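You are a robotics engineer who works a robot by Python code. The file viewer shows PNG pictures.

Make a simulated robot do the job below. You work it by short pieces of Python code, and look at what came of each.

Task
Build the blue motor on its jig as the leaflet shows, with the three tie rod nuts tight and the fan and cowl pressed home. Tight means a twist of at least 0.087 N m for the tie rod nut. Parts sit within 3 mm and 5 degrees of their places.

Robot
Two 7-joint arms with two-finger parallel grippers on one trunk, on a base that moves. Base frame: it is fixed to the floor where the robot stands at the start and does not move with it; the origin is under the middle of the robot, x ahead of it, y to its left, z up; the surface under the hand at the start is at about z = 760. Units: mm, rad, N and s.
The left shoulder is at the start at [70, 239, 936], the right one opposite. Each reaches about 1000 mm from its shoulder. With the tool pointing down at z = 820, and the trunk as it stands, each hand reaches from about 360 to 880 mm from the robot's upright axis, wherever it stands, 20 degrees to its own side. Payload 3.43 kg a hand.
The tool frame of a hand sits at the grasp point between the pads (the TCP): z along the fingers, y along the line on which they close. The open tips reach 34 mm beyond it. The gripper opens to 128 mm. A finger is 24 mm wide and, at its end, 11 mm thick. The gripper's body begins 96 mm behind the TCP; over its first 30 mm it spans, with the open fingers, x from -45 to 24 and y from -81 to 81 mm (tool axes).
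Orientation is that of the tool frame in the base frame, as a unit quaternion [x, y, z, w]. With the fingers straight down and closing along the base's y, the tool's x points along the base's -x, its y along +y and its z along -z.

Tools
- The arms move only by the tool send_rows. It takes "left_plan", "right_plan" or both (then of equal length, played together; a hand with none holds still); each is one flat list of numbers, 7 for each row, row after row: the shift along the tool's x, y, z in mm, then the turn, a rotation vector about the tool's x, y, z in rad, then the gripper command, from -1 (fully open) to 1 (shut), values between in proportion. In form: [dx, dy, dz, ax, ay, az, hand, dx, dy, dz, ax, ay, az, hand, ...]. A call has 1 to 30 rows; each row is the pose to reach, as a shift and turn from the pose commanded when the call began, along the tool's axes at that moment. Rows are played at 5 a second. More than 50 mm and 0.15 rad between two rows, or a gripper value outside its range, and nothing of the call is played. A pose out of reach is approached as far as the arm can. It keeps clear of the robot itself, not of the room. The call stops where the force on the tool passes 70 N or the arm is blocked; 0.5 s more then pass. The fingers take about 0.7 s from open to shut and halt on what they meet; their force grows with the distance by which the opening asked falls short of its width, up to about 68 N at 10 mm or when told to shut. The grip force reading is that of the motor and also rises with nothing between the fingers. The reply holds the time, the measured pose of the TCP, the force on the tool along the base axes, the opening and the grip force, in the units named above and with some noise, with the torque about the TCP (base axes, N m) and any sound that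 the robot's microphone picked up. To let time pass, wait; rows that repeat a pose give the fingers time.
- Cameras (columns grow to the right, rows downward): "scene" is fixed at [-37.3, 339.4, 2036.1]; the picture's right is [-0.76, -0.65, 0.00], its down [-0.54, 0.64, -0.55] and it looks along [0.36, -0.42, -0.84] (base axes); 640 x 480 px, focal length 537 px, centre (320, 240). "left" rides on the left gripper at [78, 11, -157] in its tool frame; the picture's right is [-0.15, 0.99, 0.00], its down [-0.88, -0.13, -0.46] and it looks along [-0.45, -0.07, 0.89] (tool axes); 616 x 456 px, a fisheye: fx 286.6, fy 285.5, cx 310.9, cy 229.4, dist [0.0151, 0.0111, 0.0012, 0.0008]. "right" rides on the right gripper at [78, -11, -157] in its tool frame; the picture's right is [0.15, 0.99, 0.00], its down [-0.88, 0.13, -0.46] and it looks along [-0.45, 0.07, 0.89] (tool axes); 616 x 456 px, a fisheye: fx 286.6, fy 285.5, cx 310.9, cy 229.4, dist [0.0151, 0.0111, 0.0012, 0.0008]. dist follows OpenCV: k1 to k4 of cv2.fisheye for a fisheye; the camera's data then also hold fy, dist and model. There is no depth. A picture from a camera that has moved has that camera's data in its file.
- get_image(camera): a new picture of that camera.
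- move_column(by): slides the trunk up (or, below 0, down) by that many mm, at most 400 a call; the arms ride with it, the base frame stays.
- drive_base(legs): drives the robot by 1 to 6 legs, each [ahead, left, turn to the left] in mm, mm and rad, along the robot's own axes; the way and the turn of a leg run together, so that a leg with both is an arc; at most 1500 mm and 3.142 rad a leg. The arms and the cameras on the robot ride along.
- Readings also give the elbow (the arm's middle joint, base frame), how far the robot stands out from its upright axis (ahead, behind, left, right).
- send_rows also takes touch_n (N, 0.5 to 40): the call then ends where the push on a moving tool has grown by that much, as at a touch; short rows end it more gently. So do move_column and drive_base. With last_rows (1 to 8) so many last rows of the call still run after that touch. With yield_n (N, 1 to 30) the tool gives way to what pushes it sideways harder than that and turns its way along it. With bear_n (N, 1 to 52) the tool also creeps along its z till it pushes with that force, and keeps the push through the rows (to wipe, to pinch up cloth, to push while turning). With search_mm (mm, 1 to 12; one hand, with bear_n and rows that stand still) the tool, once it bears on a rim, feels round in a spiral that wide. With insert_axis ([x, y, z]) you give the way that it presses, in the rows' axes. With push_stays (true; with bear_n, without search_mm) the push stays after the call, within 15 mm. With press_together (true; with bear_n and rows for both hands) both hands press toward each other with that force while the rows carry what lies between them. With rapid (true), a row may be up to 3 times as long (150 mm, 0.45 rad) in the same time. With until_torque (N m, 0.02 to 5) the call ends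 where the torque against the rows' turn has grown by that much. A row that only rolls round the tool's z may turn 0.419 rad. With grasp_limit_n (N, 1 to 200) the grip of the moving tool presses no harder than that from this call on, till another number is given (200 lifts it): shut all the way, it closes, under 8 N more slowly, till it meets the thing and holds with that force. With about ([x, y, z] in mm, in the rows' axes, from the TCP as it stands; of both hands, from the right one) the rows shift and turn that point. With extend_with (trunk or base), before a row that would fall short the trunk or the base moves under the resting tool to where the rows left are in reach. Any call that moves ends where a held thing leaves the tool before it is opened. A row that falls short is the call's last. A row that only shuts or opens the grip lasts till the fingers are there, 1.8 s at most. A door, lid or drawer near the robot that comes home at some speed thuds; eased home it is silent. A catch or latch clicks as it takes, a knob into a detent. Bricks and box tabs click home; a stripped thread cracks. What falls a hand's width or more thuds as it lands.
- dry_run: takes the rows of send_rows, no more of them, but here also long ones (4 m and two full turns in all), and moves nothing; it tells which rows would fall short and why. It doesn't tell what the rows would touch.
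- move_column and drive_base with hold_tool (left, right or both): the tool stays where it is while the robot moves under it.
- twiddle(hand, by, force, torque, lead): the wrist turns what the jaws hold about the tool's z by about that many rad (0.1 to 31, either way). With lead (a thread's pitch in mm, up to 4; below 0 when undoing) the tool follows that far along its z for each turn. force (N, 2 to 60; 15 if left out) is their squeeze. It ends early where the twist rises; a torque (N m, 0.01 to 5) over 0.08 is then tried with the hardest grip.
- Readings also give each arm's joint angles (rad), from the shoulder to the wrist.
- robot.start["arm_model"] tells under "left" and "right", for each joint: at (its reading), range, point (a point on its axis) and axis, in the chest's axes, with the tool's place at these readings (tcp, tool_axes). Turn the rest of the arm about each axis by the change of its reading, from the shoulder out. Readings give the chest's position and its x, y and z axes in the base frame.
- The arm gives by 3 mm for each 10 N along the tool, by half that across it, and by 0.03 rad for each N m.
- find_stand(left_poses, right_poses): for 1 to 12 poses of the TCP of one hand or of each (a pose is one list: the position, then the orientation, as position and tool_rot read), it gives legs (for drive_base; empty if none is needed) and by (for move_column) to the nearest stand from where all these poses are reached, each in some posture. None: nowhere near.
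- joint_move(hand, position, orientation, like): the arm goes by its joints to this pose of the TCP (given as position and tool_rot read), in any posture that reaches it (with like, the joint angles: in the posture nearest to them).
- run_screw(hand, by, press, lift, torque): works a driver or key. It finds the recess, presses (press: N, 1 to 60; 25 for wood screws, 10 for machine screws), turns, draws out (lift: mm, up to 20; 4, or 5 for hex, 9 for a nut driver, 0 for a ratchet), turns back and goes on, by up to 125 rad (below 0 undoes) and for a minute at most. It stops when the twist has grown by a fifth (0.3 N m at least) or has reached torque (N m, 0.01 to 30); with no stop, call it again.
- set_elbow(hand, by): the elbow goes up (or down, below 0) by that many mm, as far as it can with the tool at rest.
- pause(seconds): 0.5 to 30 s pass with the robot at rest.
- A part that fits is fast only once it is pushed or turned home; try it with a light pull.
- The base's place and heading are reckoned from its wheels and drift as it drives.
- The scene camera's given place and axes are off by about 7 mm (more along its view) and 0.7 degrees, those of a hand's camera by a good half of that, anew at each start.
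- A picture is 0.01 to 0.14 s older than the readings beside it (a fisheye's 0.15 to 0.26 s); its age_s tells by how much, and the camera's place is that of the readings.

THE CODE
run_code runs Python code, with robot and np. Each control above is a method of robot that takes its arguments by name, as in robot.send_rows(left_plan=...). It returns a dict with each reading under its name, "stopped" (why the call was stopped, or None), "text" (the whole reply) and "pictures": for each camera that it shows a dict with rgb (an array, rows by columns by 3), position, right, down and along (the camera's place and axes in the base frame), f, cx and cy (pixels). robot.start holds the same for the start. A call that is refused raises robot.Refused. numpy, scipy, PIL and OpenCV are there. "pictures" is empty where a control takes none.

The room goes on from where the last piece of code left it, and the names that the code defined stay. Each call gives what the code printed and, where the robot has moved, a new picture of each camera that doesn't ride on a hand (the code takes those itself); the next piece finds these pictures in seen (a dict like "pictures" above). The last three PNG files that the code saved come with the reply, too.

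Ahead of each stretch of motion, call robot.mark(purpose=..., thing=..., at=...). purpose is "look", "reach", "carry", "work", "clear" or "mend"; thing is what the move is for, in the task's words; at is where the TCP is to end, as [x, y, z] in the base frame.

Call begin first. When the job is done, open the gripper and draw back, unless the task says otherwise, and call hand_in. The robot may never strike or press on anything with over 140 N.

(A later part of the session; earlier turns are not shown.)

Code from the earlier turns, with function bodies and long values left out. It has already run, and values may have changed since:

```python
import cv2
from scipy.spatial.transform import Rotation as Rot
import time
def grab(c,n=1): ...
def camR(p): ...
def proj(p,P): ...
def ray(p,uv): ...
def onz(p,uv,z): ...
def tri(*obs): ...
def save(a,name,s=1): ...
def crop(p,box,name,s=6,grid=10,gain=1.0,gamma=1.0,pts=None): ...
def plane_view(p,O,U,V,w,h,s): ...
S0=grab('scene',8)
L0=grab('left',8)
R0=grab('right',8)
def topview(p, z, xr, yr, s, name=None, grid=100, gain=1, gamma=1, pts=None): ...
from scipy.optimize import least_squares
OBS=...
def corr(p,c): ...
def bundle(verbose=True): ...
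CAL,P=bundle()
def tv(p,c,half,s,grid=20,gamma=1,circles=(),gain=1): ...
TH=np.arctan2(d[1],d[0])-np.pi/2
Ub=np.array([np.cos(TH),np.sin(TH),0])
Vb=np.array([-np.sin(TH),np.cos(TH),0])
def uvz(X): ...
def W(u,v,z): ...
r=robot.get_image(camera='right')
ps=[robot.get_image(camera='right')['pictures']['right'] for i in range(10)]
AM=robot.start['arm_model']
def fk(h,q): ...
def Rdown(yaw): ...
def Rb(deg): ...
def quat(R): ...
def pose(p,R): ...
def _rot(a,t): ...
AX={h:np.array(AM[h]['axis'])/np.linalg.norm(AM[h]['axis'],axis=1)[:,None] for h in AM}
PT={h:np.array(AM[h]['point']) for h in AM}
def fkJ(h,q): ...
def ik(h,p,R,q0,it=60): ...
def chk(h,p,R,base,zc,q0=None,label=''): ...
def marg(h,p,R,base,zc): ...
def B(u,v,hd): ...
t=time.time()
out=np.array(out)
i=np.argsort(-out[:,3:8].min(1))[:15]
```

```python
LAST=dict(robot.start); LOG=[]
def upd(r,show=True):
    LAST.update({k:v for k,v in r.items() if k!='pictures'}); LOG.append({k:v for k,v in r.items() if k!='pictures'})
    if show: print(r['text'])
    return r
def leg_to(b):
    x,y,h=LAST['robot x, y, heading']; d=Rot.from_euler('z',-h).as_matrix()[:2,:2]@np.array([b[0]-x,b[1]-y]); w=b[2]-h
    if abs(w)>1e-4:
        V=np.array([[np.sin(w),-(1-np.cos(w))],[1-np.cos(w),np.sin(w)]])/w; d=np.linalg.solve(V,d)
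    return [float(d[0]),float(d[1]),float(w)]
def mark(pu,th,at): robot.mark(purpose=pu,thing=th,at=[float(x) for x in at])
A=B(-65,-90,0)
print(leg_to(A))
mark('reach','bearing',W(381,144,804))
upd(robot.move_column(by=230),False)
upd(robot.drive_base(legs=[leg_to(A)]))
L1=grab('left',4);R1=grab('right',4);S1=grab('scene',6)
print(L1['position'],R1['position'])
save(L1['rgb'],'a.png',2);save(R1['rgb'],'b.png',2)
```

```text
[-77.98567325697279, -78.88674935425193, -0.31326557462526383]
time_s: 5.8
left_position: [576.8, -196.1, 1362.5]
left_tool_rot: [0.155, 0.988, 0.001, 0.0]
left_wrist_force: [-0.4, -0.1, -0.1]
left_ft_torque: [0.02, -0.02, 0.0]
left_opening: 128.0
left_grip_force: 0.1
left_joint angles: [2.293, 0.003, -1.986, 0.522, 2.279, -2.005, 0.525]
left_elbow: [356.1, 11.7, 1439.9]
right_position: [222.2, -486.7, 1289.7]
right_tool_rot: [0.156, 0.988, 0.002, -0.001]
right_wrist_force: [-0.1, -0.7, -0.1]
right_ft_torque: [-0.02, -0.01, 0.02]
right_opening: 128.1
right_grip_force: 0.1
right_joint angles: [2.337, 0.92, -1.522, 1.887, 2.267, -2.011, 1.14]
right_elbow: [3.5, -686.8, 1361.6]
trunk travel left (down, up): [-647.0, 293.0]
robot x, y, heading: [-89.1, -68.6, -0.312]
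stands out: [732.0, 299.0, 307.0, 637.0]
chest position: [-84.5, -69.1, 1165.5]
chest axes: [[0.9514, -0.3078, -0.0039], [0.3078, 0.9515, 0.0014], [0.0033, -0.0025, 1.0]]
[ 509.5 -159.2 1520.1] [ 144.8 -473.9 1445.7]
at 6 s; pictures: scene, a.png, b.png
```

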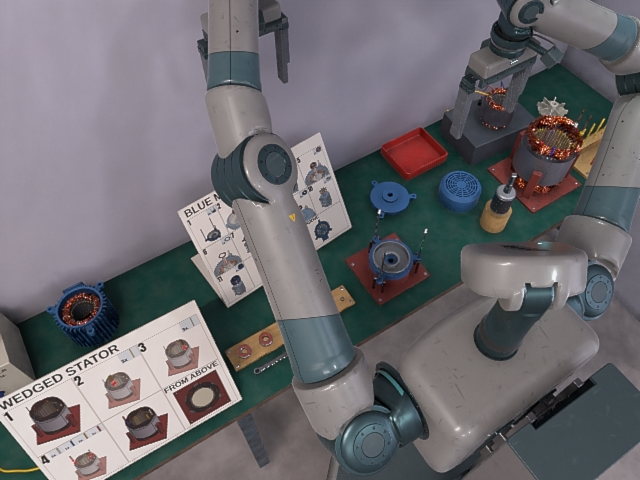

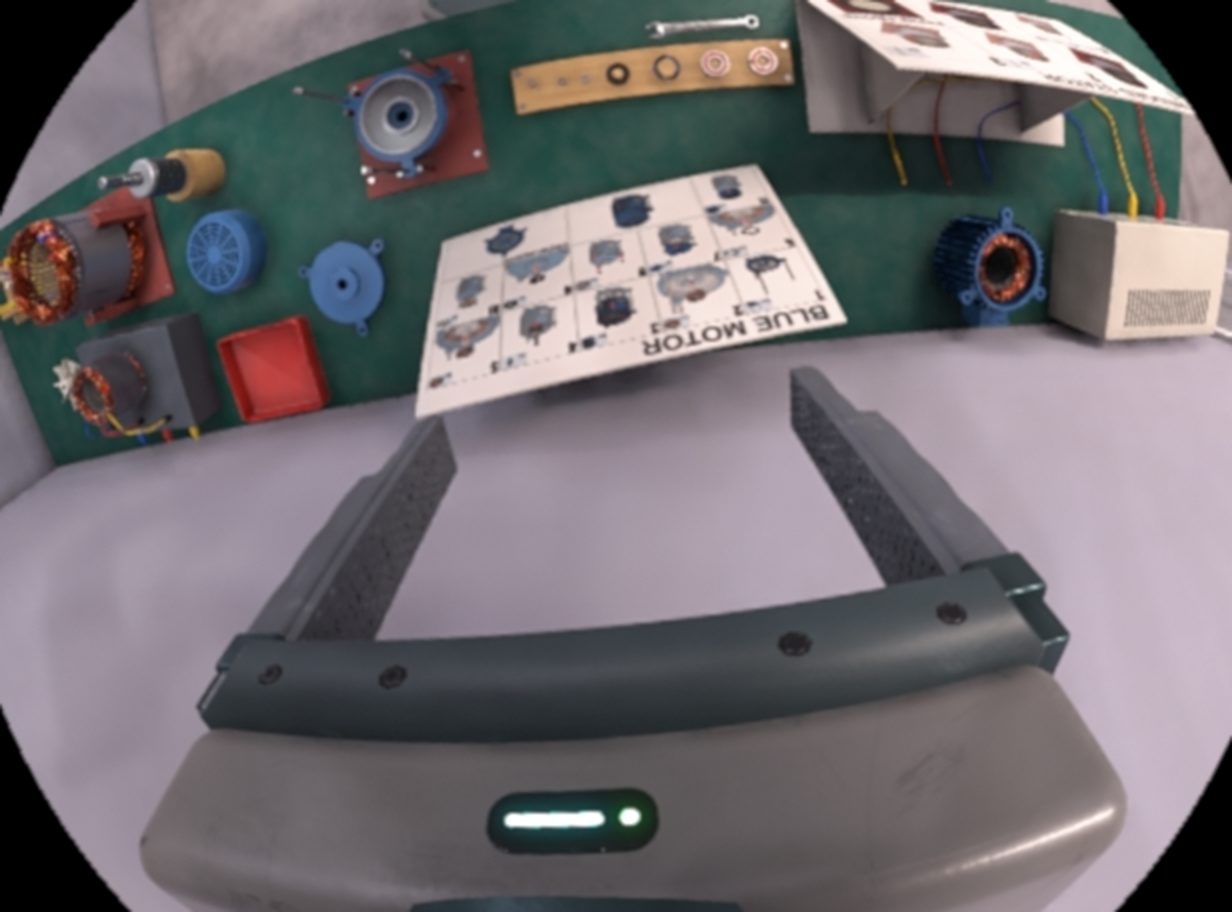

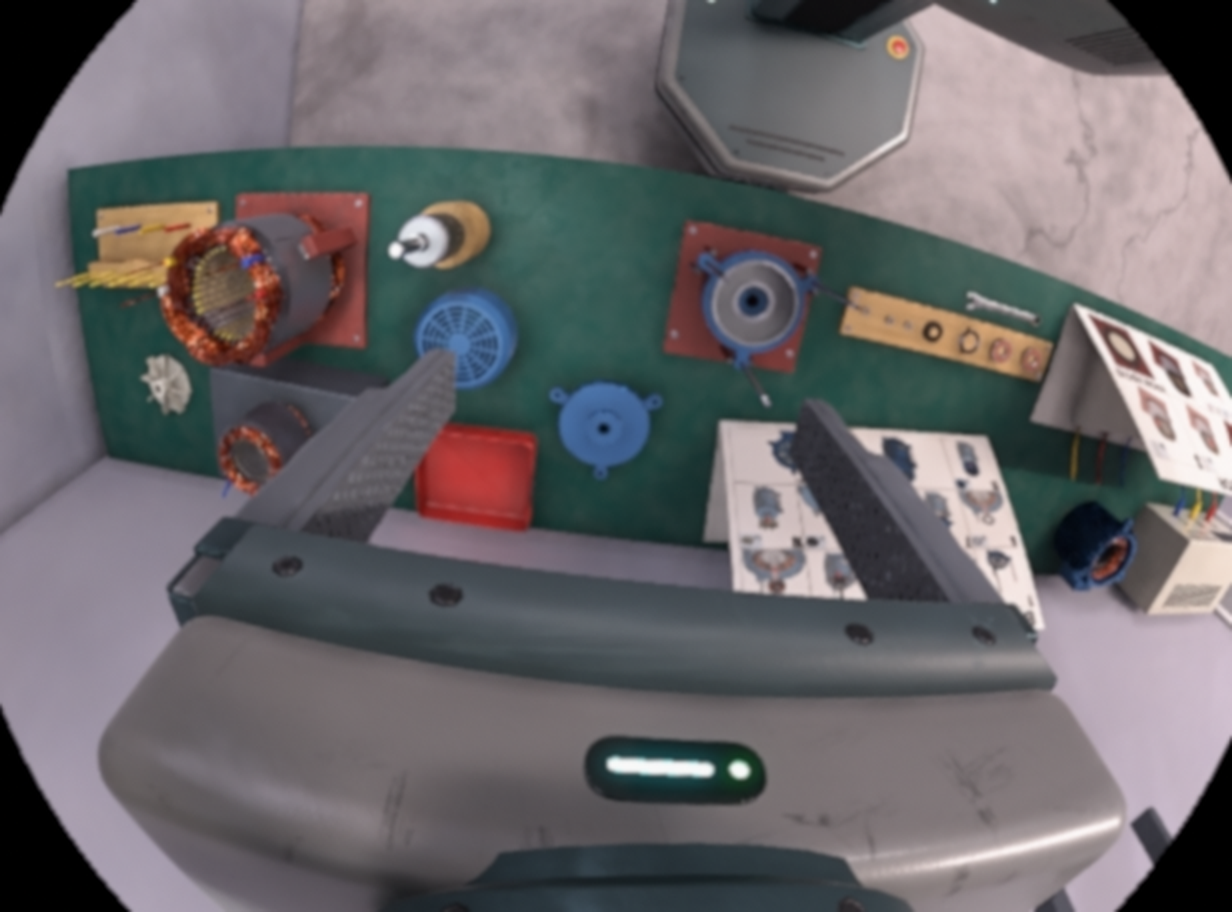

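```python
from scipy.spatial.transform import Slerp
from scipy.ndimage import gaussian_filter1d
GR={'left':-1.0,'right':-1.0}
def gval(o): return float(np.clip(1-o/64,-1,1))
def cur(h): return np.array(LAST[h+'_position'],float),Rot.from_quat(LAST[h+'_tool_rot']).as_matrix()
def dense(h,wps,blend=25,start=None):
    p0,R0_=cur(h) if start is None else start
    Ps=[p0]+[np.array(w[0],float) for w in wps]; Rs=[R0_]+[w[1] for w in wps]
    L=[max(np.linalg.norm(Ps[i+1]-Ps[i]),330*Rot.from_matrix(Rs[i].T@Rs[i+1]).magnitude(),1e-3) for i in range(len(wps))]
    S=np.r_[0,np.cumsum(L)]; s=np.linspace(0,S[-1],600)
    Pd=np.array([np.interp(s,S,np.array(Ps)[:,k]) for k in range(3)]).T
    Q=Slerp(S,Rot.from_matrix(Rs))(np.clip(s,0,S[-1])).as_quat()
    for i in range(1,len(Q)):
        if Q[i]@Q[i-1]<0: Q[i]*=-1
    if len(wps)>1 and blend:
        sg=blend/(S[-1]/599); D=np.c_[Pd,Q]; E=np.vstack([2*D[0]-D[:0:-1],D,2*D[-1]-D[-2::-1]])
        E=gaussian_filter1d(E,sg,axis=0,mode='nearest')[599:1199]; Pd=E[:,:3];Q=E[:,3:]
    return p0,R0_,Pd,Q,S[-1]
def prof(n):
    v=np.minimum(np.minimum(np.arange(1,n+1),np.arange(n,0,-1)),3.0); return np.cumsum(v)/v.sum()
def nrows(L,step):
    for n in range(1,200):
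        if np.diff(np.r_[0,prof(n)]).max()*L<=step and prof(n)[0]*L<=step*0.5: return n
def plan(h,wps,n=None,step=42,op=None,blend=25,gspan=(0,0.8),start=None):
    p0,R0_,Pd,Q,L=dense(h,wps,blend,start); n=n or nrows(L,step); rows=[]
    g0=GR[h]; g1=g0 if op is None else gval(op)
    for i,f in enumerate(prof(n)):
        j=min(f*599,599); a=int(min(j,598)); w=j-a
        p=Pd[a]*(1-w)+Pd[a+1]*w; R=Rot.from_quat(Q[a]*(1-w)+Q[a+1]*w).as_matrix()
        k=np.clip(((i+1)/n-gspan[0])/(gspan[1]-gspan[0]),0,1)
        rows.append(np.r_[R0_.T@(p-p0),Rot.from_matrix(R0_.T@R).as_rotvec(),g0+(g1-g0)*k])
    return np.array(rows)
def brief(r,hs):
    print('t',r.get('time_s'),'stopped:',r['stopped'])
    for h in hs:
        p,R=cur(h); rv=Rot.from_matrix(R@Rb(0).T).as_euler('zyx',degrees=True)
        print(' ',h,'uvz',uvz(p),'yaw %.2f'%rv[0],'tilt(u,v mrad)',(1000*np.array([R[:,2]@Ub,R[:,2]@Vb])).round(1),'F',uvz(LAST[h+'_wrist_force']),'T',(uvz(np.array(LAST[h+'_ft_torque'])*1000)/1000).round(2),'open',LAST[h+'_opening'],'grip',LAST[h+'_grip_force'],'q',np.round(LAST[h+'_joint angles'],2),'elb',uvz(LAST[h+'_elbow']).round(0))
    for k in r:
        if k not in robot.start: print('  ',k,':',r[k])
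def send(left=None,right=None,dry=False,**kw):
    a={}
    if left is not None: a['left_plan']=[float(x) for x in np.ravel(left)]
    if right is not None: a['right_plan']=[float(x) for x in np.ravel(right)]
    if dry: print(robot.dry_run(**a)['text']); return
    r=upd(robot.send_rows(**a,**kw),False)
    if left is not None: GR['left']=float(np.ravel(left)[-1])
    if right is not None: GR['right']=float(np.ravel(right)[-1])
    brief(r,[k[:-5] for k in a]); return r
pl=plan('left',[(W(400,144,1000),Rb(0)),(W(381,144,880),Rb(0))],op=46)
pr=plan('right',[(W(356,-588,1080),Rb(0))],n=len(pl),op=40)
print(len(pl)); send(pl,pr,dry=True)
save(np.hstack([crop(L1,(150,170,250,300),None,s=7,gamma=.7),crop(L1,(380,170,480,300),None,s=7,gamma=.7)]),'a.png')
```

```text
16
every row is in reach
at 6 s; pictures: scene, a.png
```

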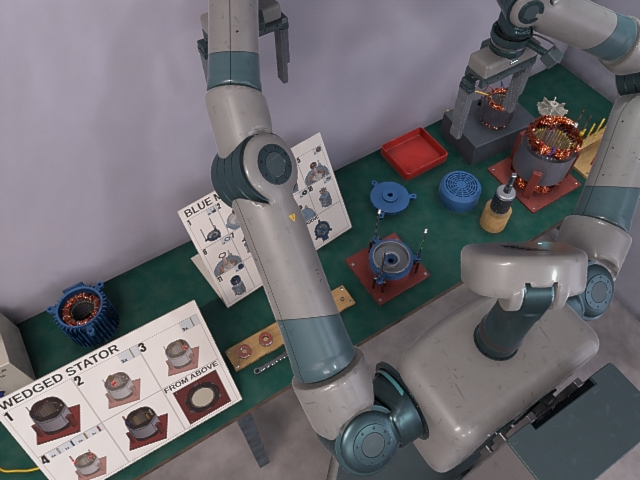

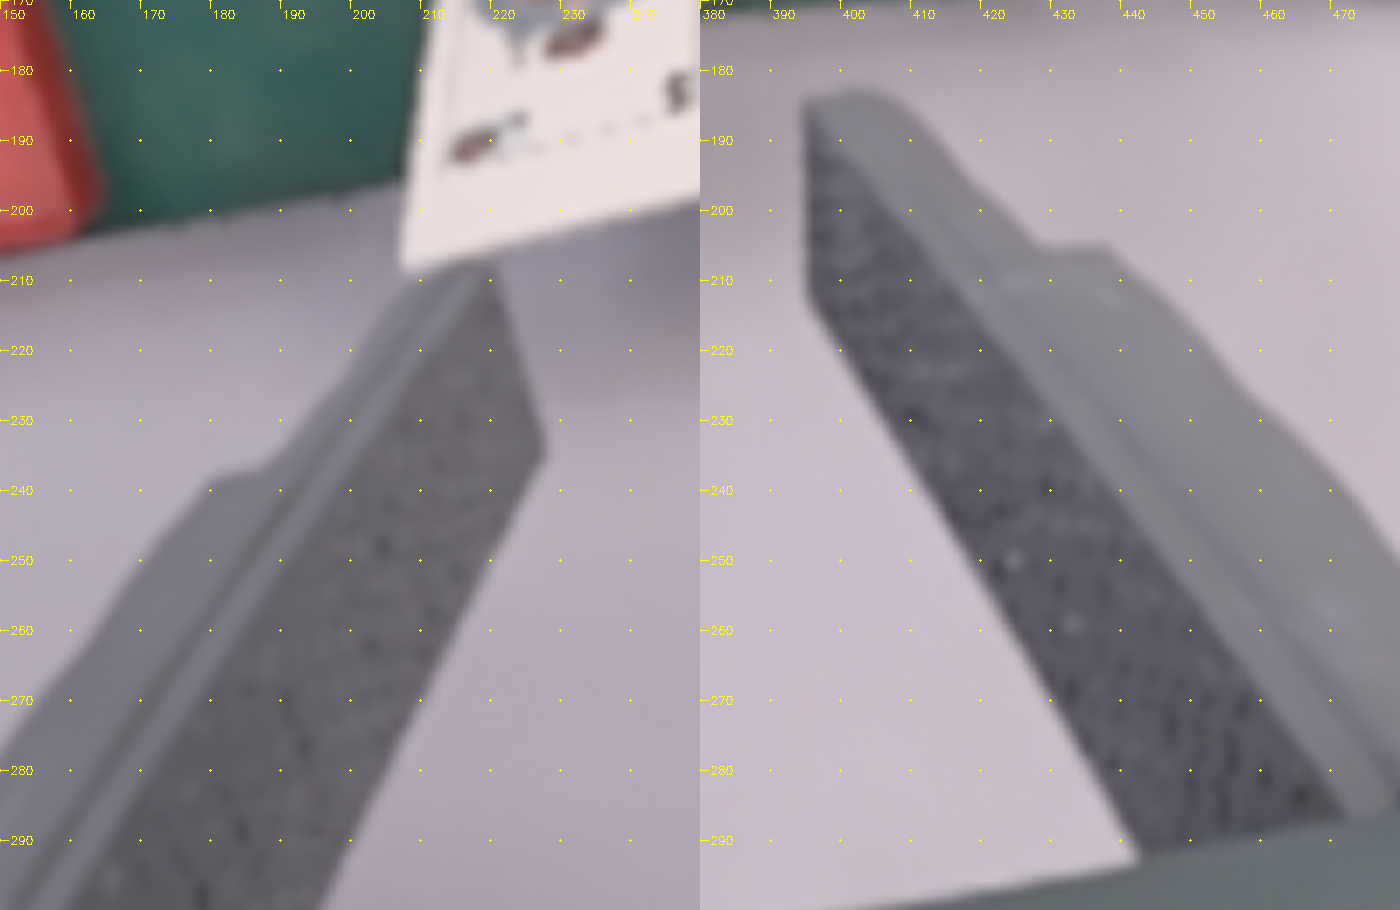

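```python
L1['tcp']=cur('left');R1['tcp']=cur('right');L1['open']=128;R1['open']=128
for p_,h in ((L0,'left'),(R0,'right')):
    p_['tcp']=(np.array(robot.start[h+'_position']),Rot.from_quat(robot.start[h+'_tool_rot']).as_matrix()); p_['open']=128
ALL={'S0':S0,'S1':S1,'L0':L0,'R0':R0,'L1':L1,'R1':R1}
def snap(h,name,n=4):
    p=grab(h,n)
    if h!='scene': p['tcp']=cur(h); p['open']=LAST[h+'_opening']; p['q']=LAST[h+'_joint angles']
    ALL[name]=p; globals()[name]=p; return p
mark('reach','bearing',W(381,144,808))
send(pl,pr)
snap('left','L2');snap('right','R2')
for k in ['L0','L1','L2','R0','R1','R2']:
    p=ALL[k]; t,R=p['tcp']; print(k,R.T@(p['position']-t),Rot.from_matrix(R.T@camR(p)).as_rotvec().round(4))
save(L2['rgb'],'a.png',2);save(R2['rgb'],'b.png',2)
```

```text
t 10.4 stopped: None
  left uvz [378.5 146.6 879.5] yaw 0.18 tilt(u,v mrad) [-3.6 -2.6] F [ 0.5 -1.2  0.4] T [-0.02 -0.02  0.02] open 45.9 grip 0.1 q [ 1.9   0.84 -2.15  2.32  1.5  -1.18  1.43] elb [ 298.  452. 1249.]
  right uvz [ 355.1 -585.7 1080.9] yaw 0.29 tilt(u,v mrad) [ 4.3 -1.3] F [-1.2 -0.2  0.1] T [-0.01  0.01 -0.03] open 40.0 grip 0.0 q [ 2.24  1.45 -1.84  2.07  1.83 -1.87  0.64] elb [  79. -749. 1209.]
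   left joints allow a turn about the tool's z of : [4.363, -1.571]
   right joints allow a turn about the tool's z of : [2.269, -3.665]
L0 [  77.375   12.455 -157.9  ] [-0.35  -0.405  1.683]
L1 [  75.415   14.829 -157.548] [-0.348 -0.404  1.683]
L2 [  76.168   13.263 -158.559] [-0.348 -0.408  1.681]
R0 [  78.915   -8.785 -157.36 ] [-0.388 -0.338  1.395]
R1 [  77.984  -11.103 -155.839] [-0.387 -0.337  1.396]
R2 [  77.906  -10.992 -156.919] [-0.389 -0.338  1.396]
at 10 s; pictures: scene, a.png, b.png
```

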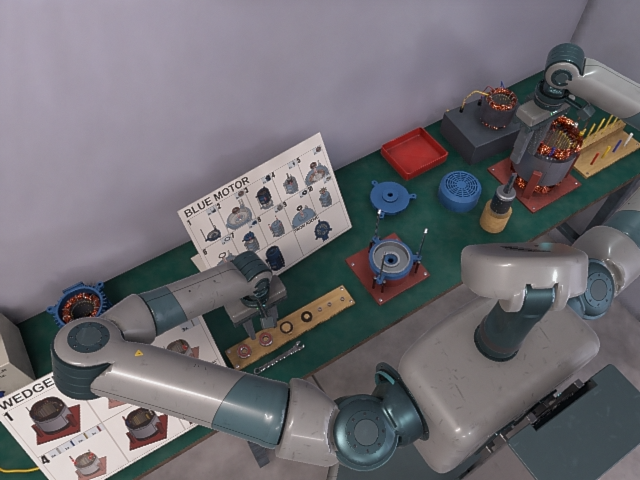

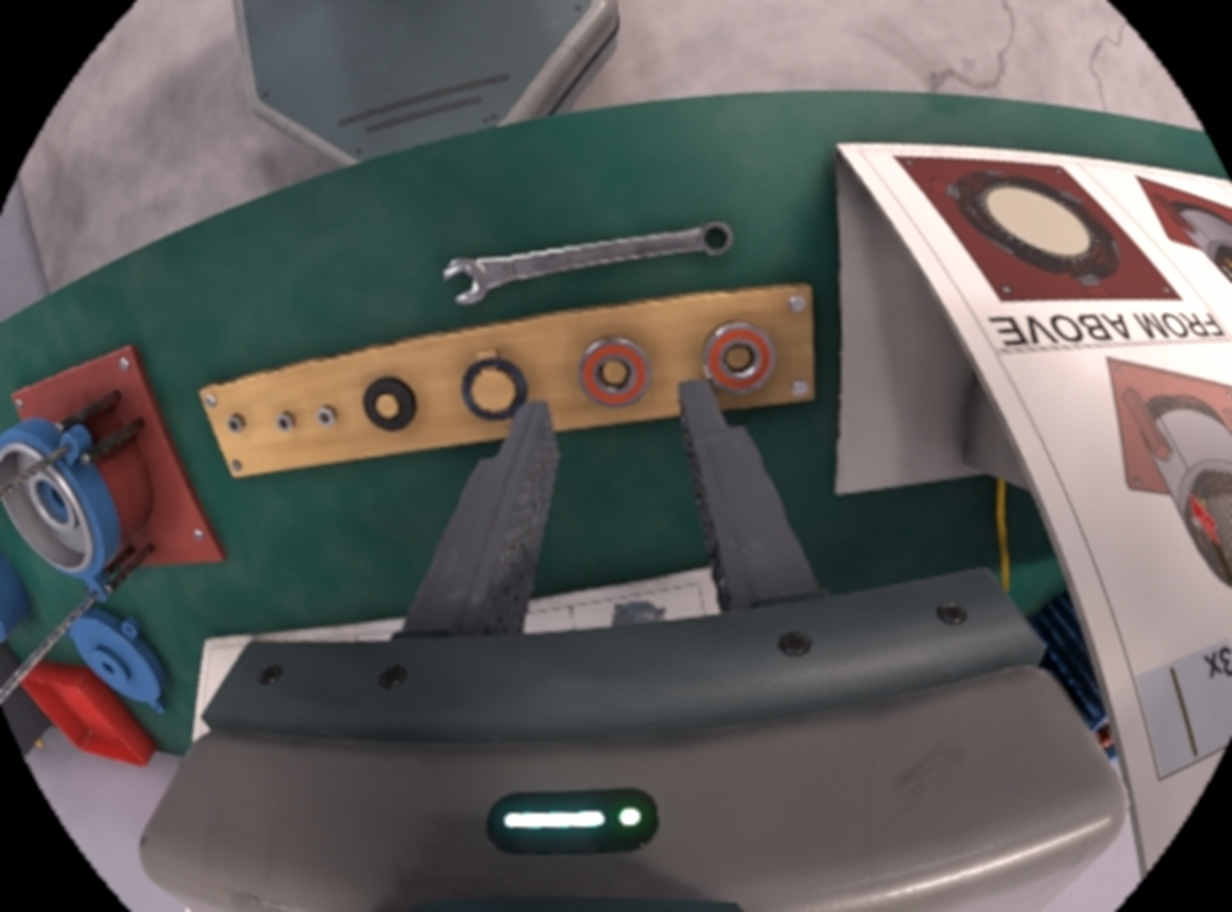

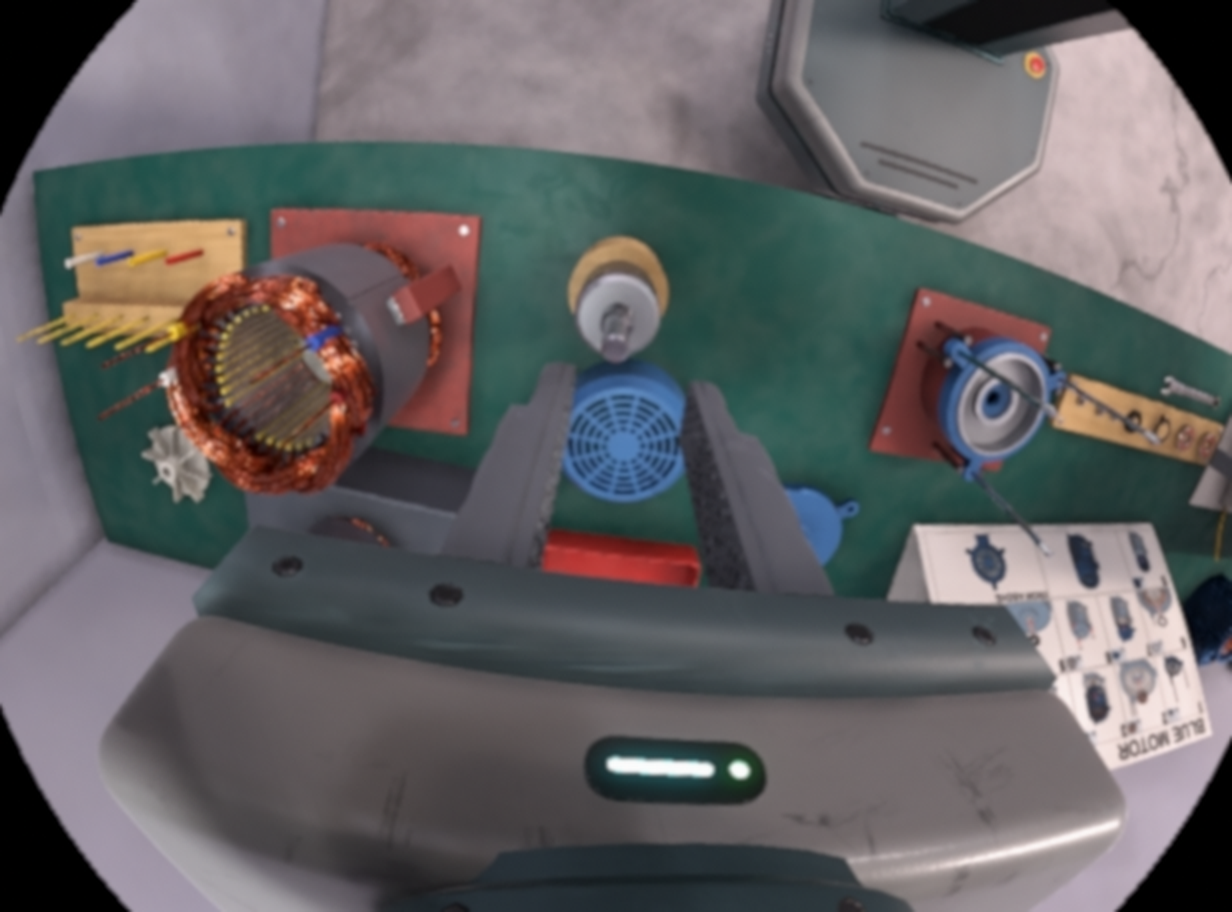

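```python
crop(L2,(220,130,420,240),'a.png',s=7,gamma=.8)
crop(L2,(90,165,280,250),'b.png',s=8,gamma=.8)
crop(L2,(0,165,130,365),'c.png',s=6,gamma=.7)
```

```text
at 10 s; pictures: a.png, b.png, c.png
```

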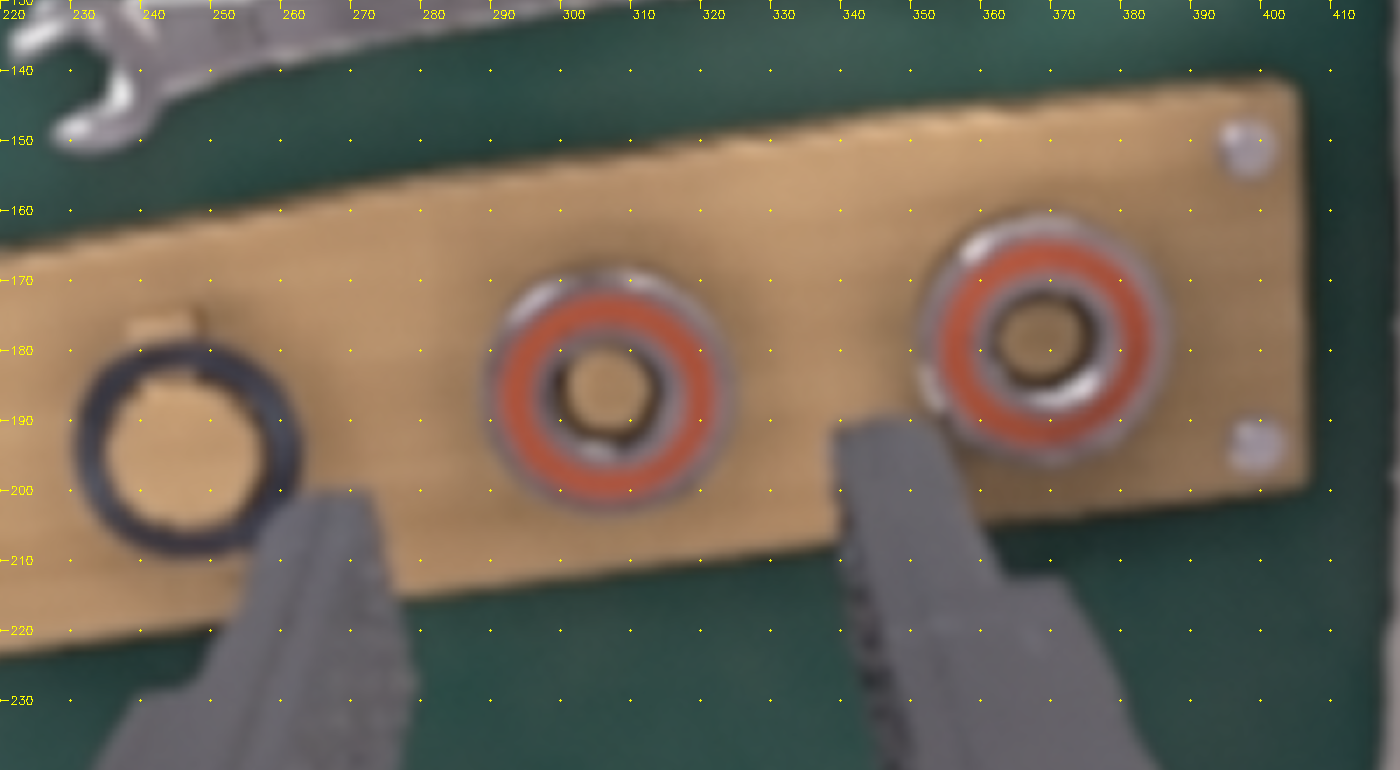

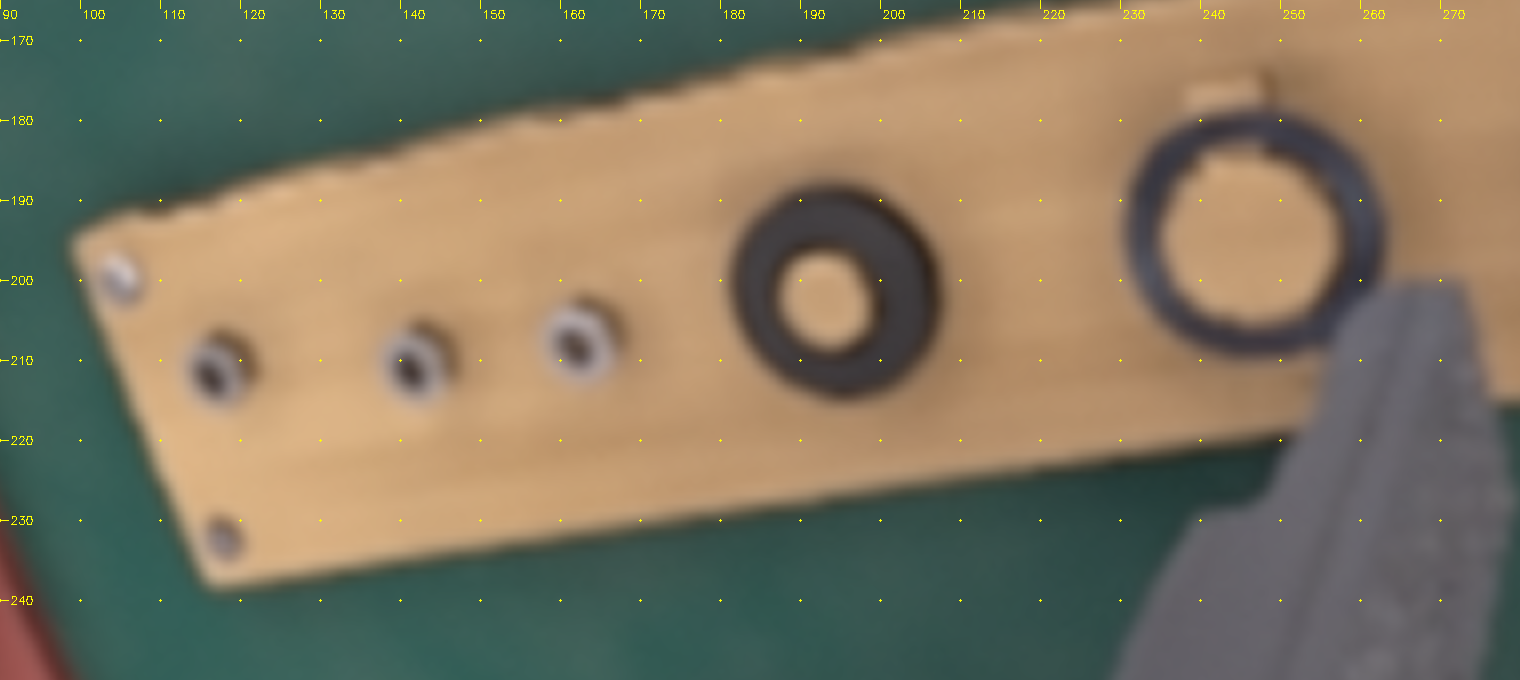

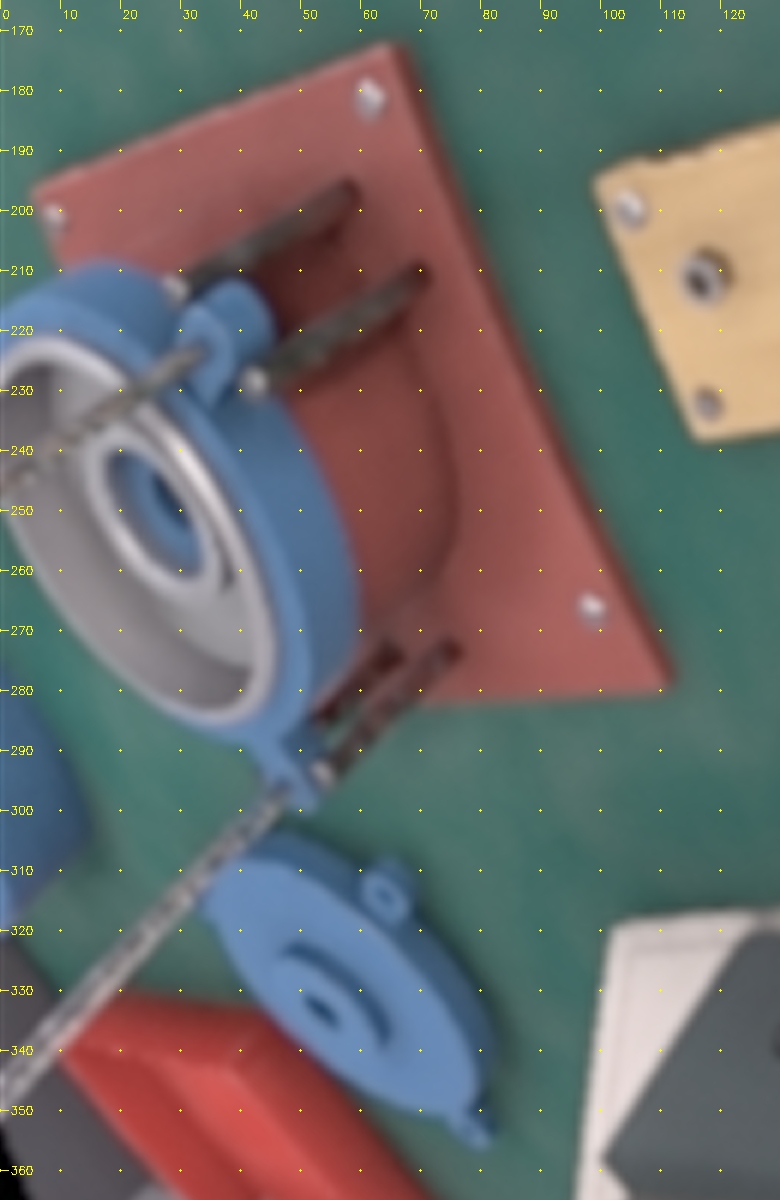

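```python
def chan(a,kind):
    a=a+3; s=a.sum(-1)
    if kind=='grey': return (a[...,2]-a[...,0])/s
    if kind=='dark': return -np.log(s)
    if kind=='bright': return np.log(s)
    if kind=='red': return (a[...,0]-2*a[...,1]+a[...,2])/s
KIND={}
for n in ['psA','psB','psC','psD','bs1','bs2','bs3','bs4']: KIND[n]=('grey',0,3.8)
for n in ['brg1','brg2']: KIND[n]=('red',9.3,14)
for n in ['shL1','shL2','shL3','hL1','hL2','hL3']: KIND[n]=('dark',0,3.5)
for n in ['shH','jigH']: KIND[n]=('dark',0,6.5)
P['psD']=W(320.7,-314.3,767);P['bs4']=W(358.5,237,768);P['hL3']=np.array([829.8,318.6,859])
def blob(p,X,kind,r0,r1,srch=7,s=4):
    half=r1*1.6+srch+1
    a=plane_view(p,[X[0]+half,X[1]+half,X[2]],[0,-1,0],[-1,0,0],2*half,2*half,s); c=chan(a,kind).astype(np.float32)
    ro=min(r1*1.6,r1+3); n=int(ro*s); g=np.hypot(*np.meshgrid(np.arange(-n,n+1),np.arange(-n,n+1)))/s
    m=g<=ro; k=((g>=r0)&(g<=r1)).astype(float); k=(k-k[m].mean())*m
    f=cv2.GaussianBlur(cv2.filter2D(c,-1,k.astype(np.float32)),(0,0),s*0.5)/np.abs(k).sum()
    gx,gy=np.meshgrid(np.arange(f.shape[1]),np.arange(f.shape[0])); f2=np.where(np.hypot(gx-half*s,gy-half*s)<srch*s,f,-9)
    y,x=np.unravel_index(f2.argmax(),f.shape)
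    dx=np.clip(0.5*(f[y,x-1]-f[y,x+1])/(f[y,x-1]-2*f[y,x]+f[y,x+1]-1e-12),-1,1); dy=np.clip(0.5*(f[y-1,x]-f[y+1,x])/(f[y-1,x]-2*f[y,x]+f[y+1,x]-1e-12),-1,1)
    Y=np.array([X[0]+half-(y+dy)/s,X[1]+half-(x+dx)/s,X[2]])
    v=np.ascontiguousarray(cv2.resize((255*(np.clip(a,0,255)/255)**.7).astype(np.uint8),(100,100))); k_=100/a.shape[0]
    cv2.drawMarker(v,(int((x+dx)*k_),int((y+dy)*k_)),(0,255,0),0,7,1)
    return proj(p,Y)[0],Y,f[y,x],v
def sheet(vs,name,w=14):
    while len(vs)%w: vs.append(np.zeros_like(vs[0]))
    save(np.vstack([np.hstack(vs[i:i+w]) for i in range(0,len(vs),w)]),name)
CAND={}
def detect(keys,names,Qs,name='a.png',srch=7):
    vs=[]
    for k in keys:
        for n in names:
            u=proj(Qs[k],P[n])[0]; H,W_=Qs[k]['rgb'].shape[:2]
            if not(4<u[0]<W_-4 and 4<u[1]<H-4): continue
            uv,Y,sc,v=blob(Qs[k],P[n],*KIND[n],srch=srch)
            if sc<(0.012 if KIND[n][0]!='dark' else 0.06): continue
            CAND[k,n]=tuple(uv); cv2.putText(v,k+' '+n,(2,11),0,0.4,(255,255,0),1); cv2.putText(v,'%.3f'%sc,(2,96),0,0.35,(255,255,0),1); vs.append(v)
    sheet(vs,name)
Q={k:corr(p,CAL[p['name']]) for k,p in ALL.items()}
detect(['S1','L0','R0','L1','R1','L2','R2'],list(KIND),Q,srch=9)
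```

```text
code17:5: RuntimeWarning: invalid value encountered in log
  if kind=='dark': return -np.log(s)
Traceback (most recent call last):
  File "code17", line 42, in <module>
    detect(['S1','L0','R0','L1','R1','L2','R2'],list(KIND),Q,srch=9)
    ~~~~~~^^^^^^^^^^^^^^^^^^^^^^^^^^^^^^^^^^^^^^^^^^^^^^^^^^^^^^^^^^
  File "code17", line 37, in detect
    uv,Y,sc,v=blob(Qs[k],P[n],*KIND[n],srch=srch)
              ~~~~^^^^^^^^^^^^^^^^^^^^^^^^^^^^^^^
  File "code17", line 25, in blob
    cv2.drawMarker(v,(int((x+dx)*k_),int((y+dy)*k_)),(0,255,0),0,7,1)
                      ~~~^^^^^^^^^^^
ValueError: cannot convert float NaN to integer
at 10 s; pictures: none, as the robot has not moved
```

```python
def chan(a,kind):
    a=np.clip(a,0,255)+3; s=a.sum(-1)
    if kind=='grey': return (a[...,2]-a[...,0])/s
    if kind=='dark': return -np.log(s)
    if kind=='bright': return np.log(s)
    if kind=='red': return (a[...,0]-2*a[...,1]+a[...,2])/s
detect(['S1','L0','R0','L1','R1','L2','R2'],list(KIND),Q,srch=9)
```

```text
at 10 s; pictures: a.png
```

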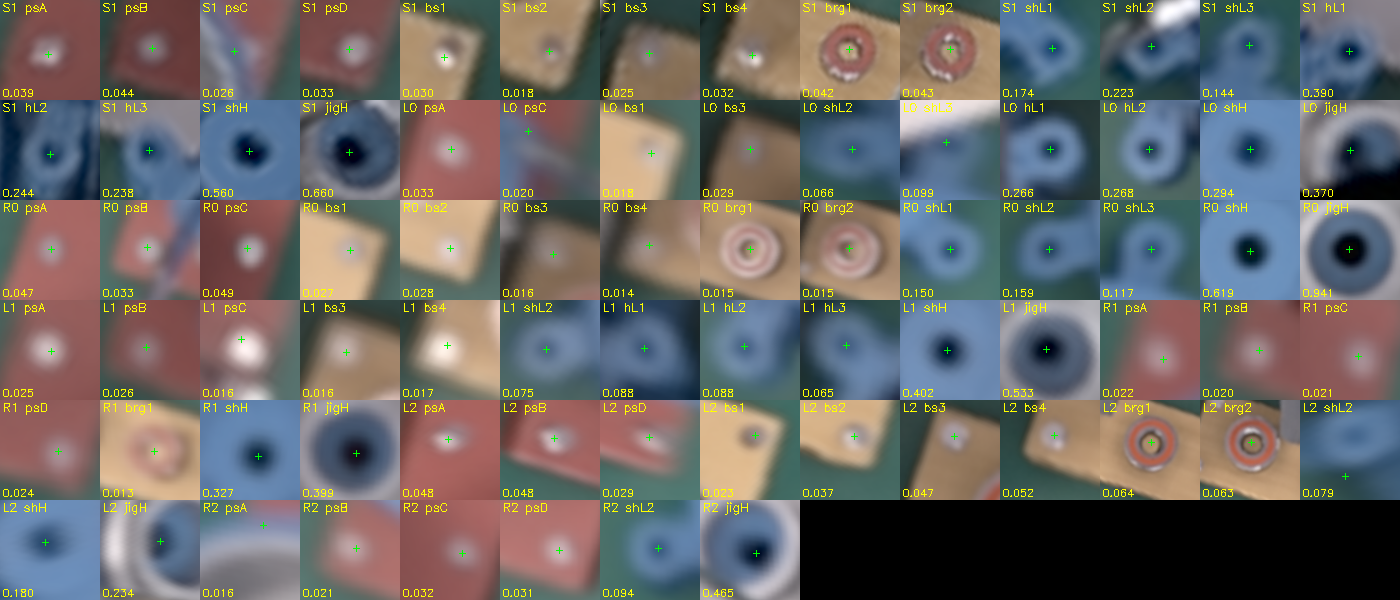

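```python
bad=[('S1','psC'),('S1','shL2'),('L0','psC'),('L0','shL3'),('L0','jigH'),('L1','psC'),('L2','shL2'),('L2','jigH'),('R2','psA'),('R0','bs4'),('L2','psD'),('R2','jigH')]
OB={k:v for k,v in CAND.items() if k not in bad}
for n in ['nut1','nut2','nut3','rod1','rod2','wr']:
    for k,uv in OBS[n].items(): OB['S1' if k=='S0' else k,n]=uv
OB['L2','nut1']=(116.7,211.8);OB['L2','nut2']=(141.6,211);OB['L2','nut3']=(162.1,208.3)
STAND={'L0':0,'R0':0}   # others: 1
FING={'left':[(1,64,(394.5,184.2)),(-1,64,(395.2,213)),(1,-64,(220.5,207)),(-1,-64,(228,234.5)),(1,22.95,(338.8,191)),(1,-22.95,(273,199.8)),(-1,-22.95,(279.7,228.5))],'right':[]}
def mount(h):
    ps=[p for p in ALL.values() if p['name']==h]
    t=np.mean([p['tcp'][1].T@(p['position']-p['tcp'][0]) for p in ps],0)
    R=Rot.from_matrix([p['tcp'][1].T@camR(p) for p in ps]).mean().as_matrix()
    q={k:v for k,v in ps[0].items() if k!='rgb'}; q['position']=t; q['right'],q['down'],q['along']=R.T; return q
def xform(p,t,R,c=np.zeros(3)):
    q=dict(p); q['position']=R@(p['position']-c)+c+t; q['right'],q['down'],q['along']=(R@camR(p)).T; return q
from scipy.sparse import lil_matrix
def bundle2(sp=0.7,sr=0.0015,verbose=True):
    global CAL,Q,MT,DP,ST
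    cnt={}
    for k,n in OB: cnt[n]=cnt.get(n,0)+1
    names=[n for n in cnt if cnt[n]>1]; keys=sorted({k for k,n in OB if ALL[k]['name']!='scene'}); cams=['scene','left','right']
    M={h:mount(h) for h in cams[1:]}
    sig=np.r_[[7]*3,[0.01]*3,[2.5]*3,[0.005]*3,[2.5]*3,[0.005]*3,[3,3,0.004],[8,8,0.01],[0.5,0.5],np.tile([sp]*3+[sr]*3,len(keys))]; n0=len(sig)
    byk={}
    for (k,n),uv in OB.items():
        if n in names: byk.setdefault(k,[]).append((names.index(n),*uv))
    byk={k:np.array(v) for k,v in byk.items()}
    def cam(k,x):
        p=ALL[k]; i=cams.index(p['name']); q=corr(p,x[6*i:6*i+6])
        if k in keys:
            d=x[26+6*keys.index(k):][:6]; q=xform(q,d[:3],Rot.from_rotvec(d[3:]).as_matrix(),p['position'])
        if k in STAND:
            s=x[18:21] if STAND[k]==0 else x[21:24]; q=xform(q,np.r_[s[:2],0],Rot.from_euler('z',s[2]).as_matrix())
        return q
    def res(x):
        X=x[n0:].reshape(-1,3); r=[x[:n0]/sig]
        for k,o in byk.items():
            e=((proj(cam(k,x),X[o[:,0].astype(int)])-o[:,1:])/0.3).ravel(); r.append(e/(1+(e/2.5)**2)**.25)
        for i,h in enumerate(cams[1:]):
            if FING[h]:
                q=corr(M[h],x[6+6*i:12+6*i]); r.append(((proj(q,[[f[0]*(12+x[24]),f[1],34+x[25]] for f in FING[h]])-[f[2] for f in FING[h]])/0.4).ravel())
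        return np.concatenate(r)
    s=least_squares(res,np.r_[np.zeros(n0),np.ravel([P[n] for n in names])],x_scale=np.r_[sig,np.ones(3*len(names))],max_nfev=12)
    x=s.x; CAL={c:x[6*i:6*i+6] for i,c in enumerate(cams)}; ST=x[18:24]
    for i,n in enumerate(names): P[n]=x[n0+3*i:n0+3*i+3]
    Q={k:cam(k,x) for k in ALL}; MT={h:corr(M[h],CAL[h]) for h in M}; DP={k:x[26+6*i:32+6*i] for i,k in enumerate(keys)}
    if verbose:
        print('rms',np.sqrt(np.mean(s.fun[n0:]**2))*0.3,'stand',x[18:24],'fing',x[24:26])
        for h in M: print(h,M[h]['position'],'->',MT[h]['position'],CAL[h][3:]*1000)
        for k in keys:
            p=ALL[k]; print(k,uvz(DP[k][:3]),uvz(DP[k][3:]*1000),'tcp-cam',uvz(p['tcp'][0]+p['tcp'][1]@M[p['name']]['position']-p['position']))
        print({n:uvz(P[n]).tolist() for n in names})
        print('big',[(k,n,(proj(Q[k],P[n])[0]-uv).round(1).tolist()) for (k,n),uv in OB.items() if n in names and np.abs(proj(Q[k],P[n])[0]-uv).max()>0.8])
bundle2()
save(np.hstack([crop(R0,(180,160,250,230),None,s=10,gamma=.7),crop(R1,(380,185,450,255),None,s=10,gamma=.7)]),'a.png')
crop(R2,(255,110,375,235),'b.png',s=9,gamma=.7)
```

```text
rms 0.16534299336358854 stand [ 0.34  -1.457  0.     0.     0.     0.   ] fing [-0.45  -0.063]
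left [  76.32    13.516 -158.002] -> [  80.501   13.74  -155.738] [-2.314  2.512 -3.606]
right [  78.268  -10.293 -156.706] -> [  75.917  -11.695 -158.201] [-2.385 -1.137  6.299]
L0 [-0.1  0.4  0.2] [0.8 0.  0.1] tcp-cam [0.7 1.3 0.1]
L1 [ 0.2 -0.  -0.1] [-0.6 -0.8  0.3] tcp-cam [-0.9 -1.3  0.5]
L2 [-0.5 -0.3 -0.1] [ 0.1  0.7 -0.8] tcp-cam [-0.2  0.3 -0.6]
R0 [ 0.1 -0.5  0. ] [-0.9  0.  -0.4] tcp-cam [ 1.1 -1.2 -0.7]
R1 [0.2 0.2 0.3] [ 0.8 -0.7  0. ] tcp-cam [-0.3  0.8  0.9]
R2 [ 0.   0.2 -0.1] [ 0.2  0.2 -0.2] tcp-cam [-0.4  0.7 -0.2]
{'psA': [452.4, -166.9, 765.3], 'psB': [323.0, -166.0, 765.8], 'psD': [323.0, -315.2, 765.7], 'bs1': [404.7, -98.5, 768.6], 'bs2': [360.7, -98.3, 767.7], 'bs3': [404.2, 234.3, 769.0], 'bs4': [360.8, 234.5, 768.1], 'brg1': [383.0, 142.9, 778.7], 'brg2': [383.0, 202.6, 779.1], 'shL1': [550.1, -448.4, 772.0], 'shL3': [653.3, -380.3, 771.3], 'hL1': [691.0, 431.5, 863.8], 'hL2': [582.9, 492.2, 863.3], 'hL3': [689.6, 556.4, 863.2], 'shH': [582.0, -385.3, 784.8], 'jigH': [387.8, -240.9, 810.4], 'shL2': [542.5, -325.2, 770.4], 'psC': [452.8, -315.3, 766.5], 'nut1': [376.7, -82.1, 773.1], 'nut2': [381.8, -45.2, 773.1], 'nut3': [382.9, -16.4, 773.6], 'rod1': [459.6, -242.4, 949.3], 'rod2': [350.8, -178.6, 951.5], 'wr': [326.1, 198.2, 765.5]}
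big [('S1', 'bs1', [-0.2, -0.8])]
at 10 s; pictures: a.png, b.png
```

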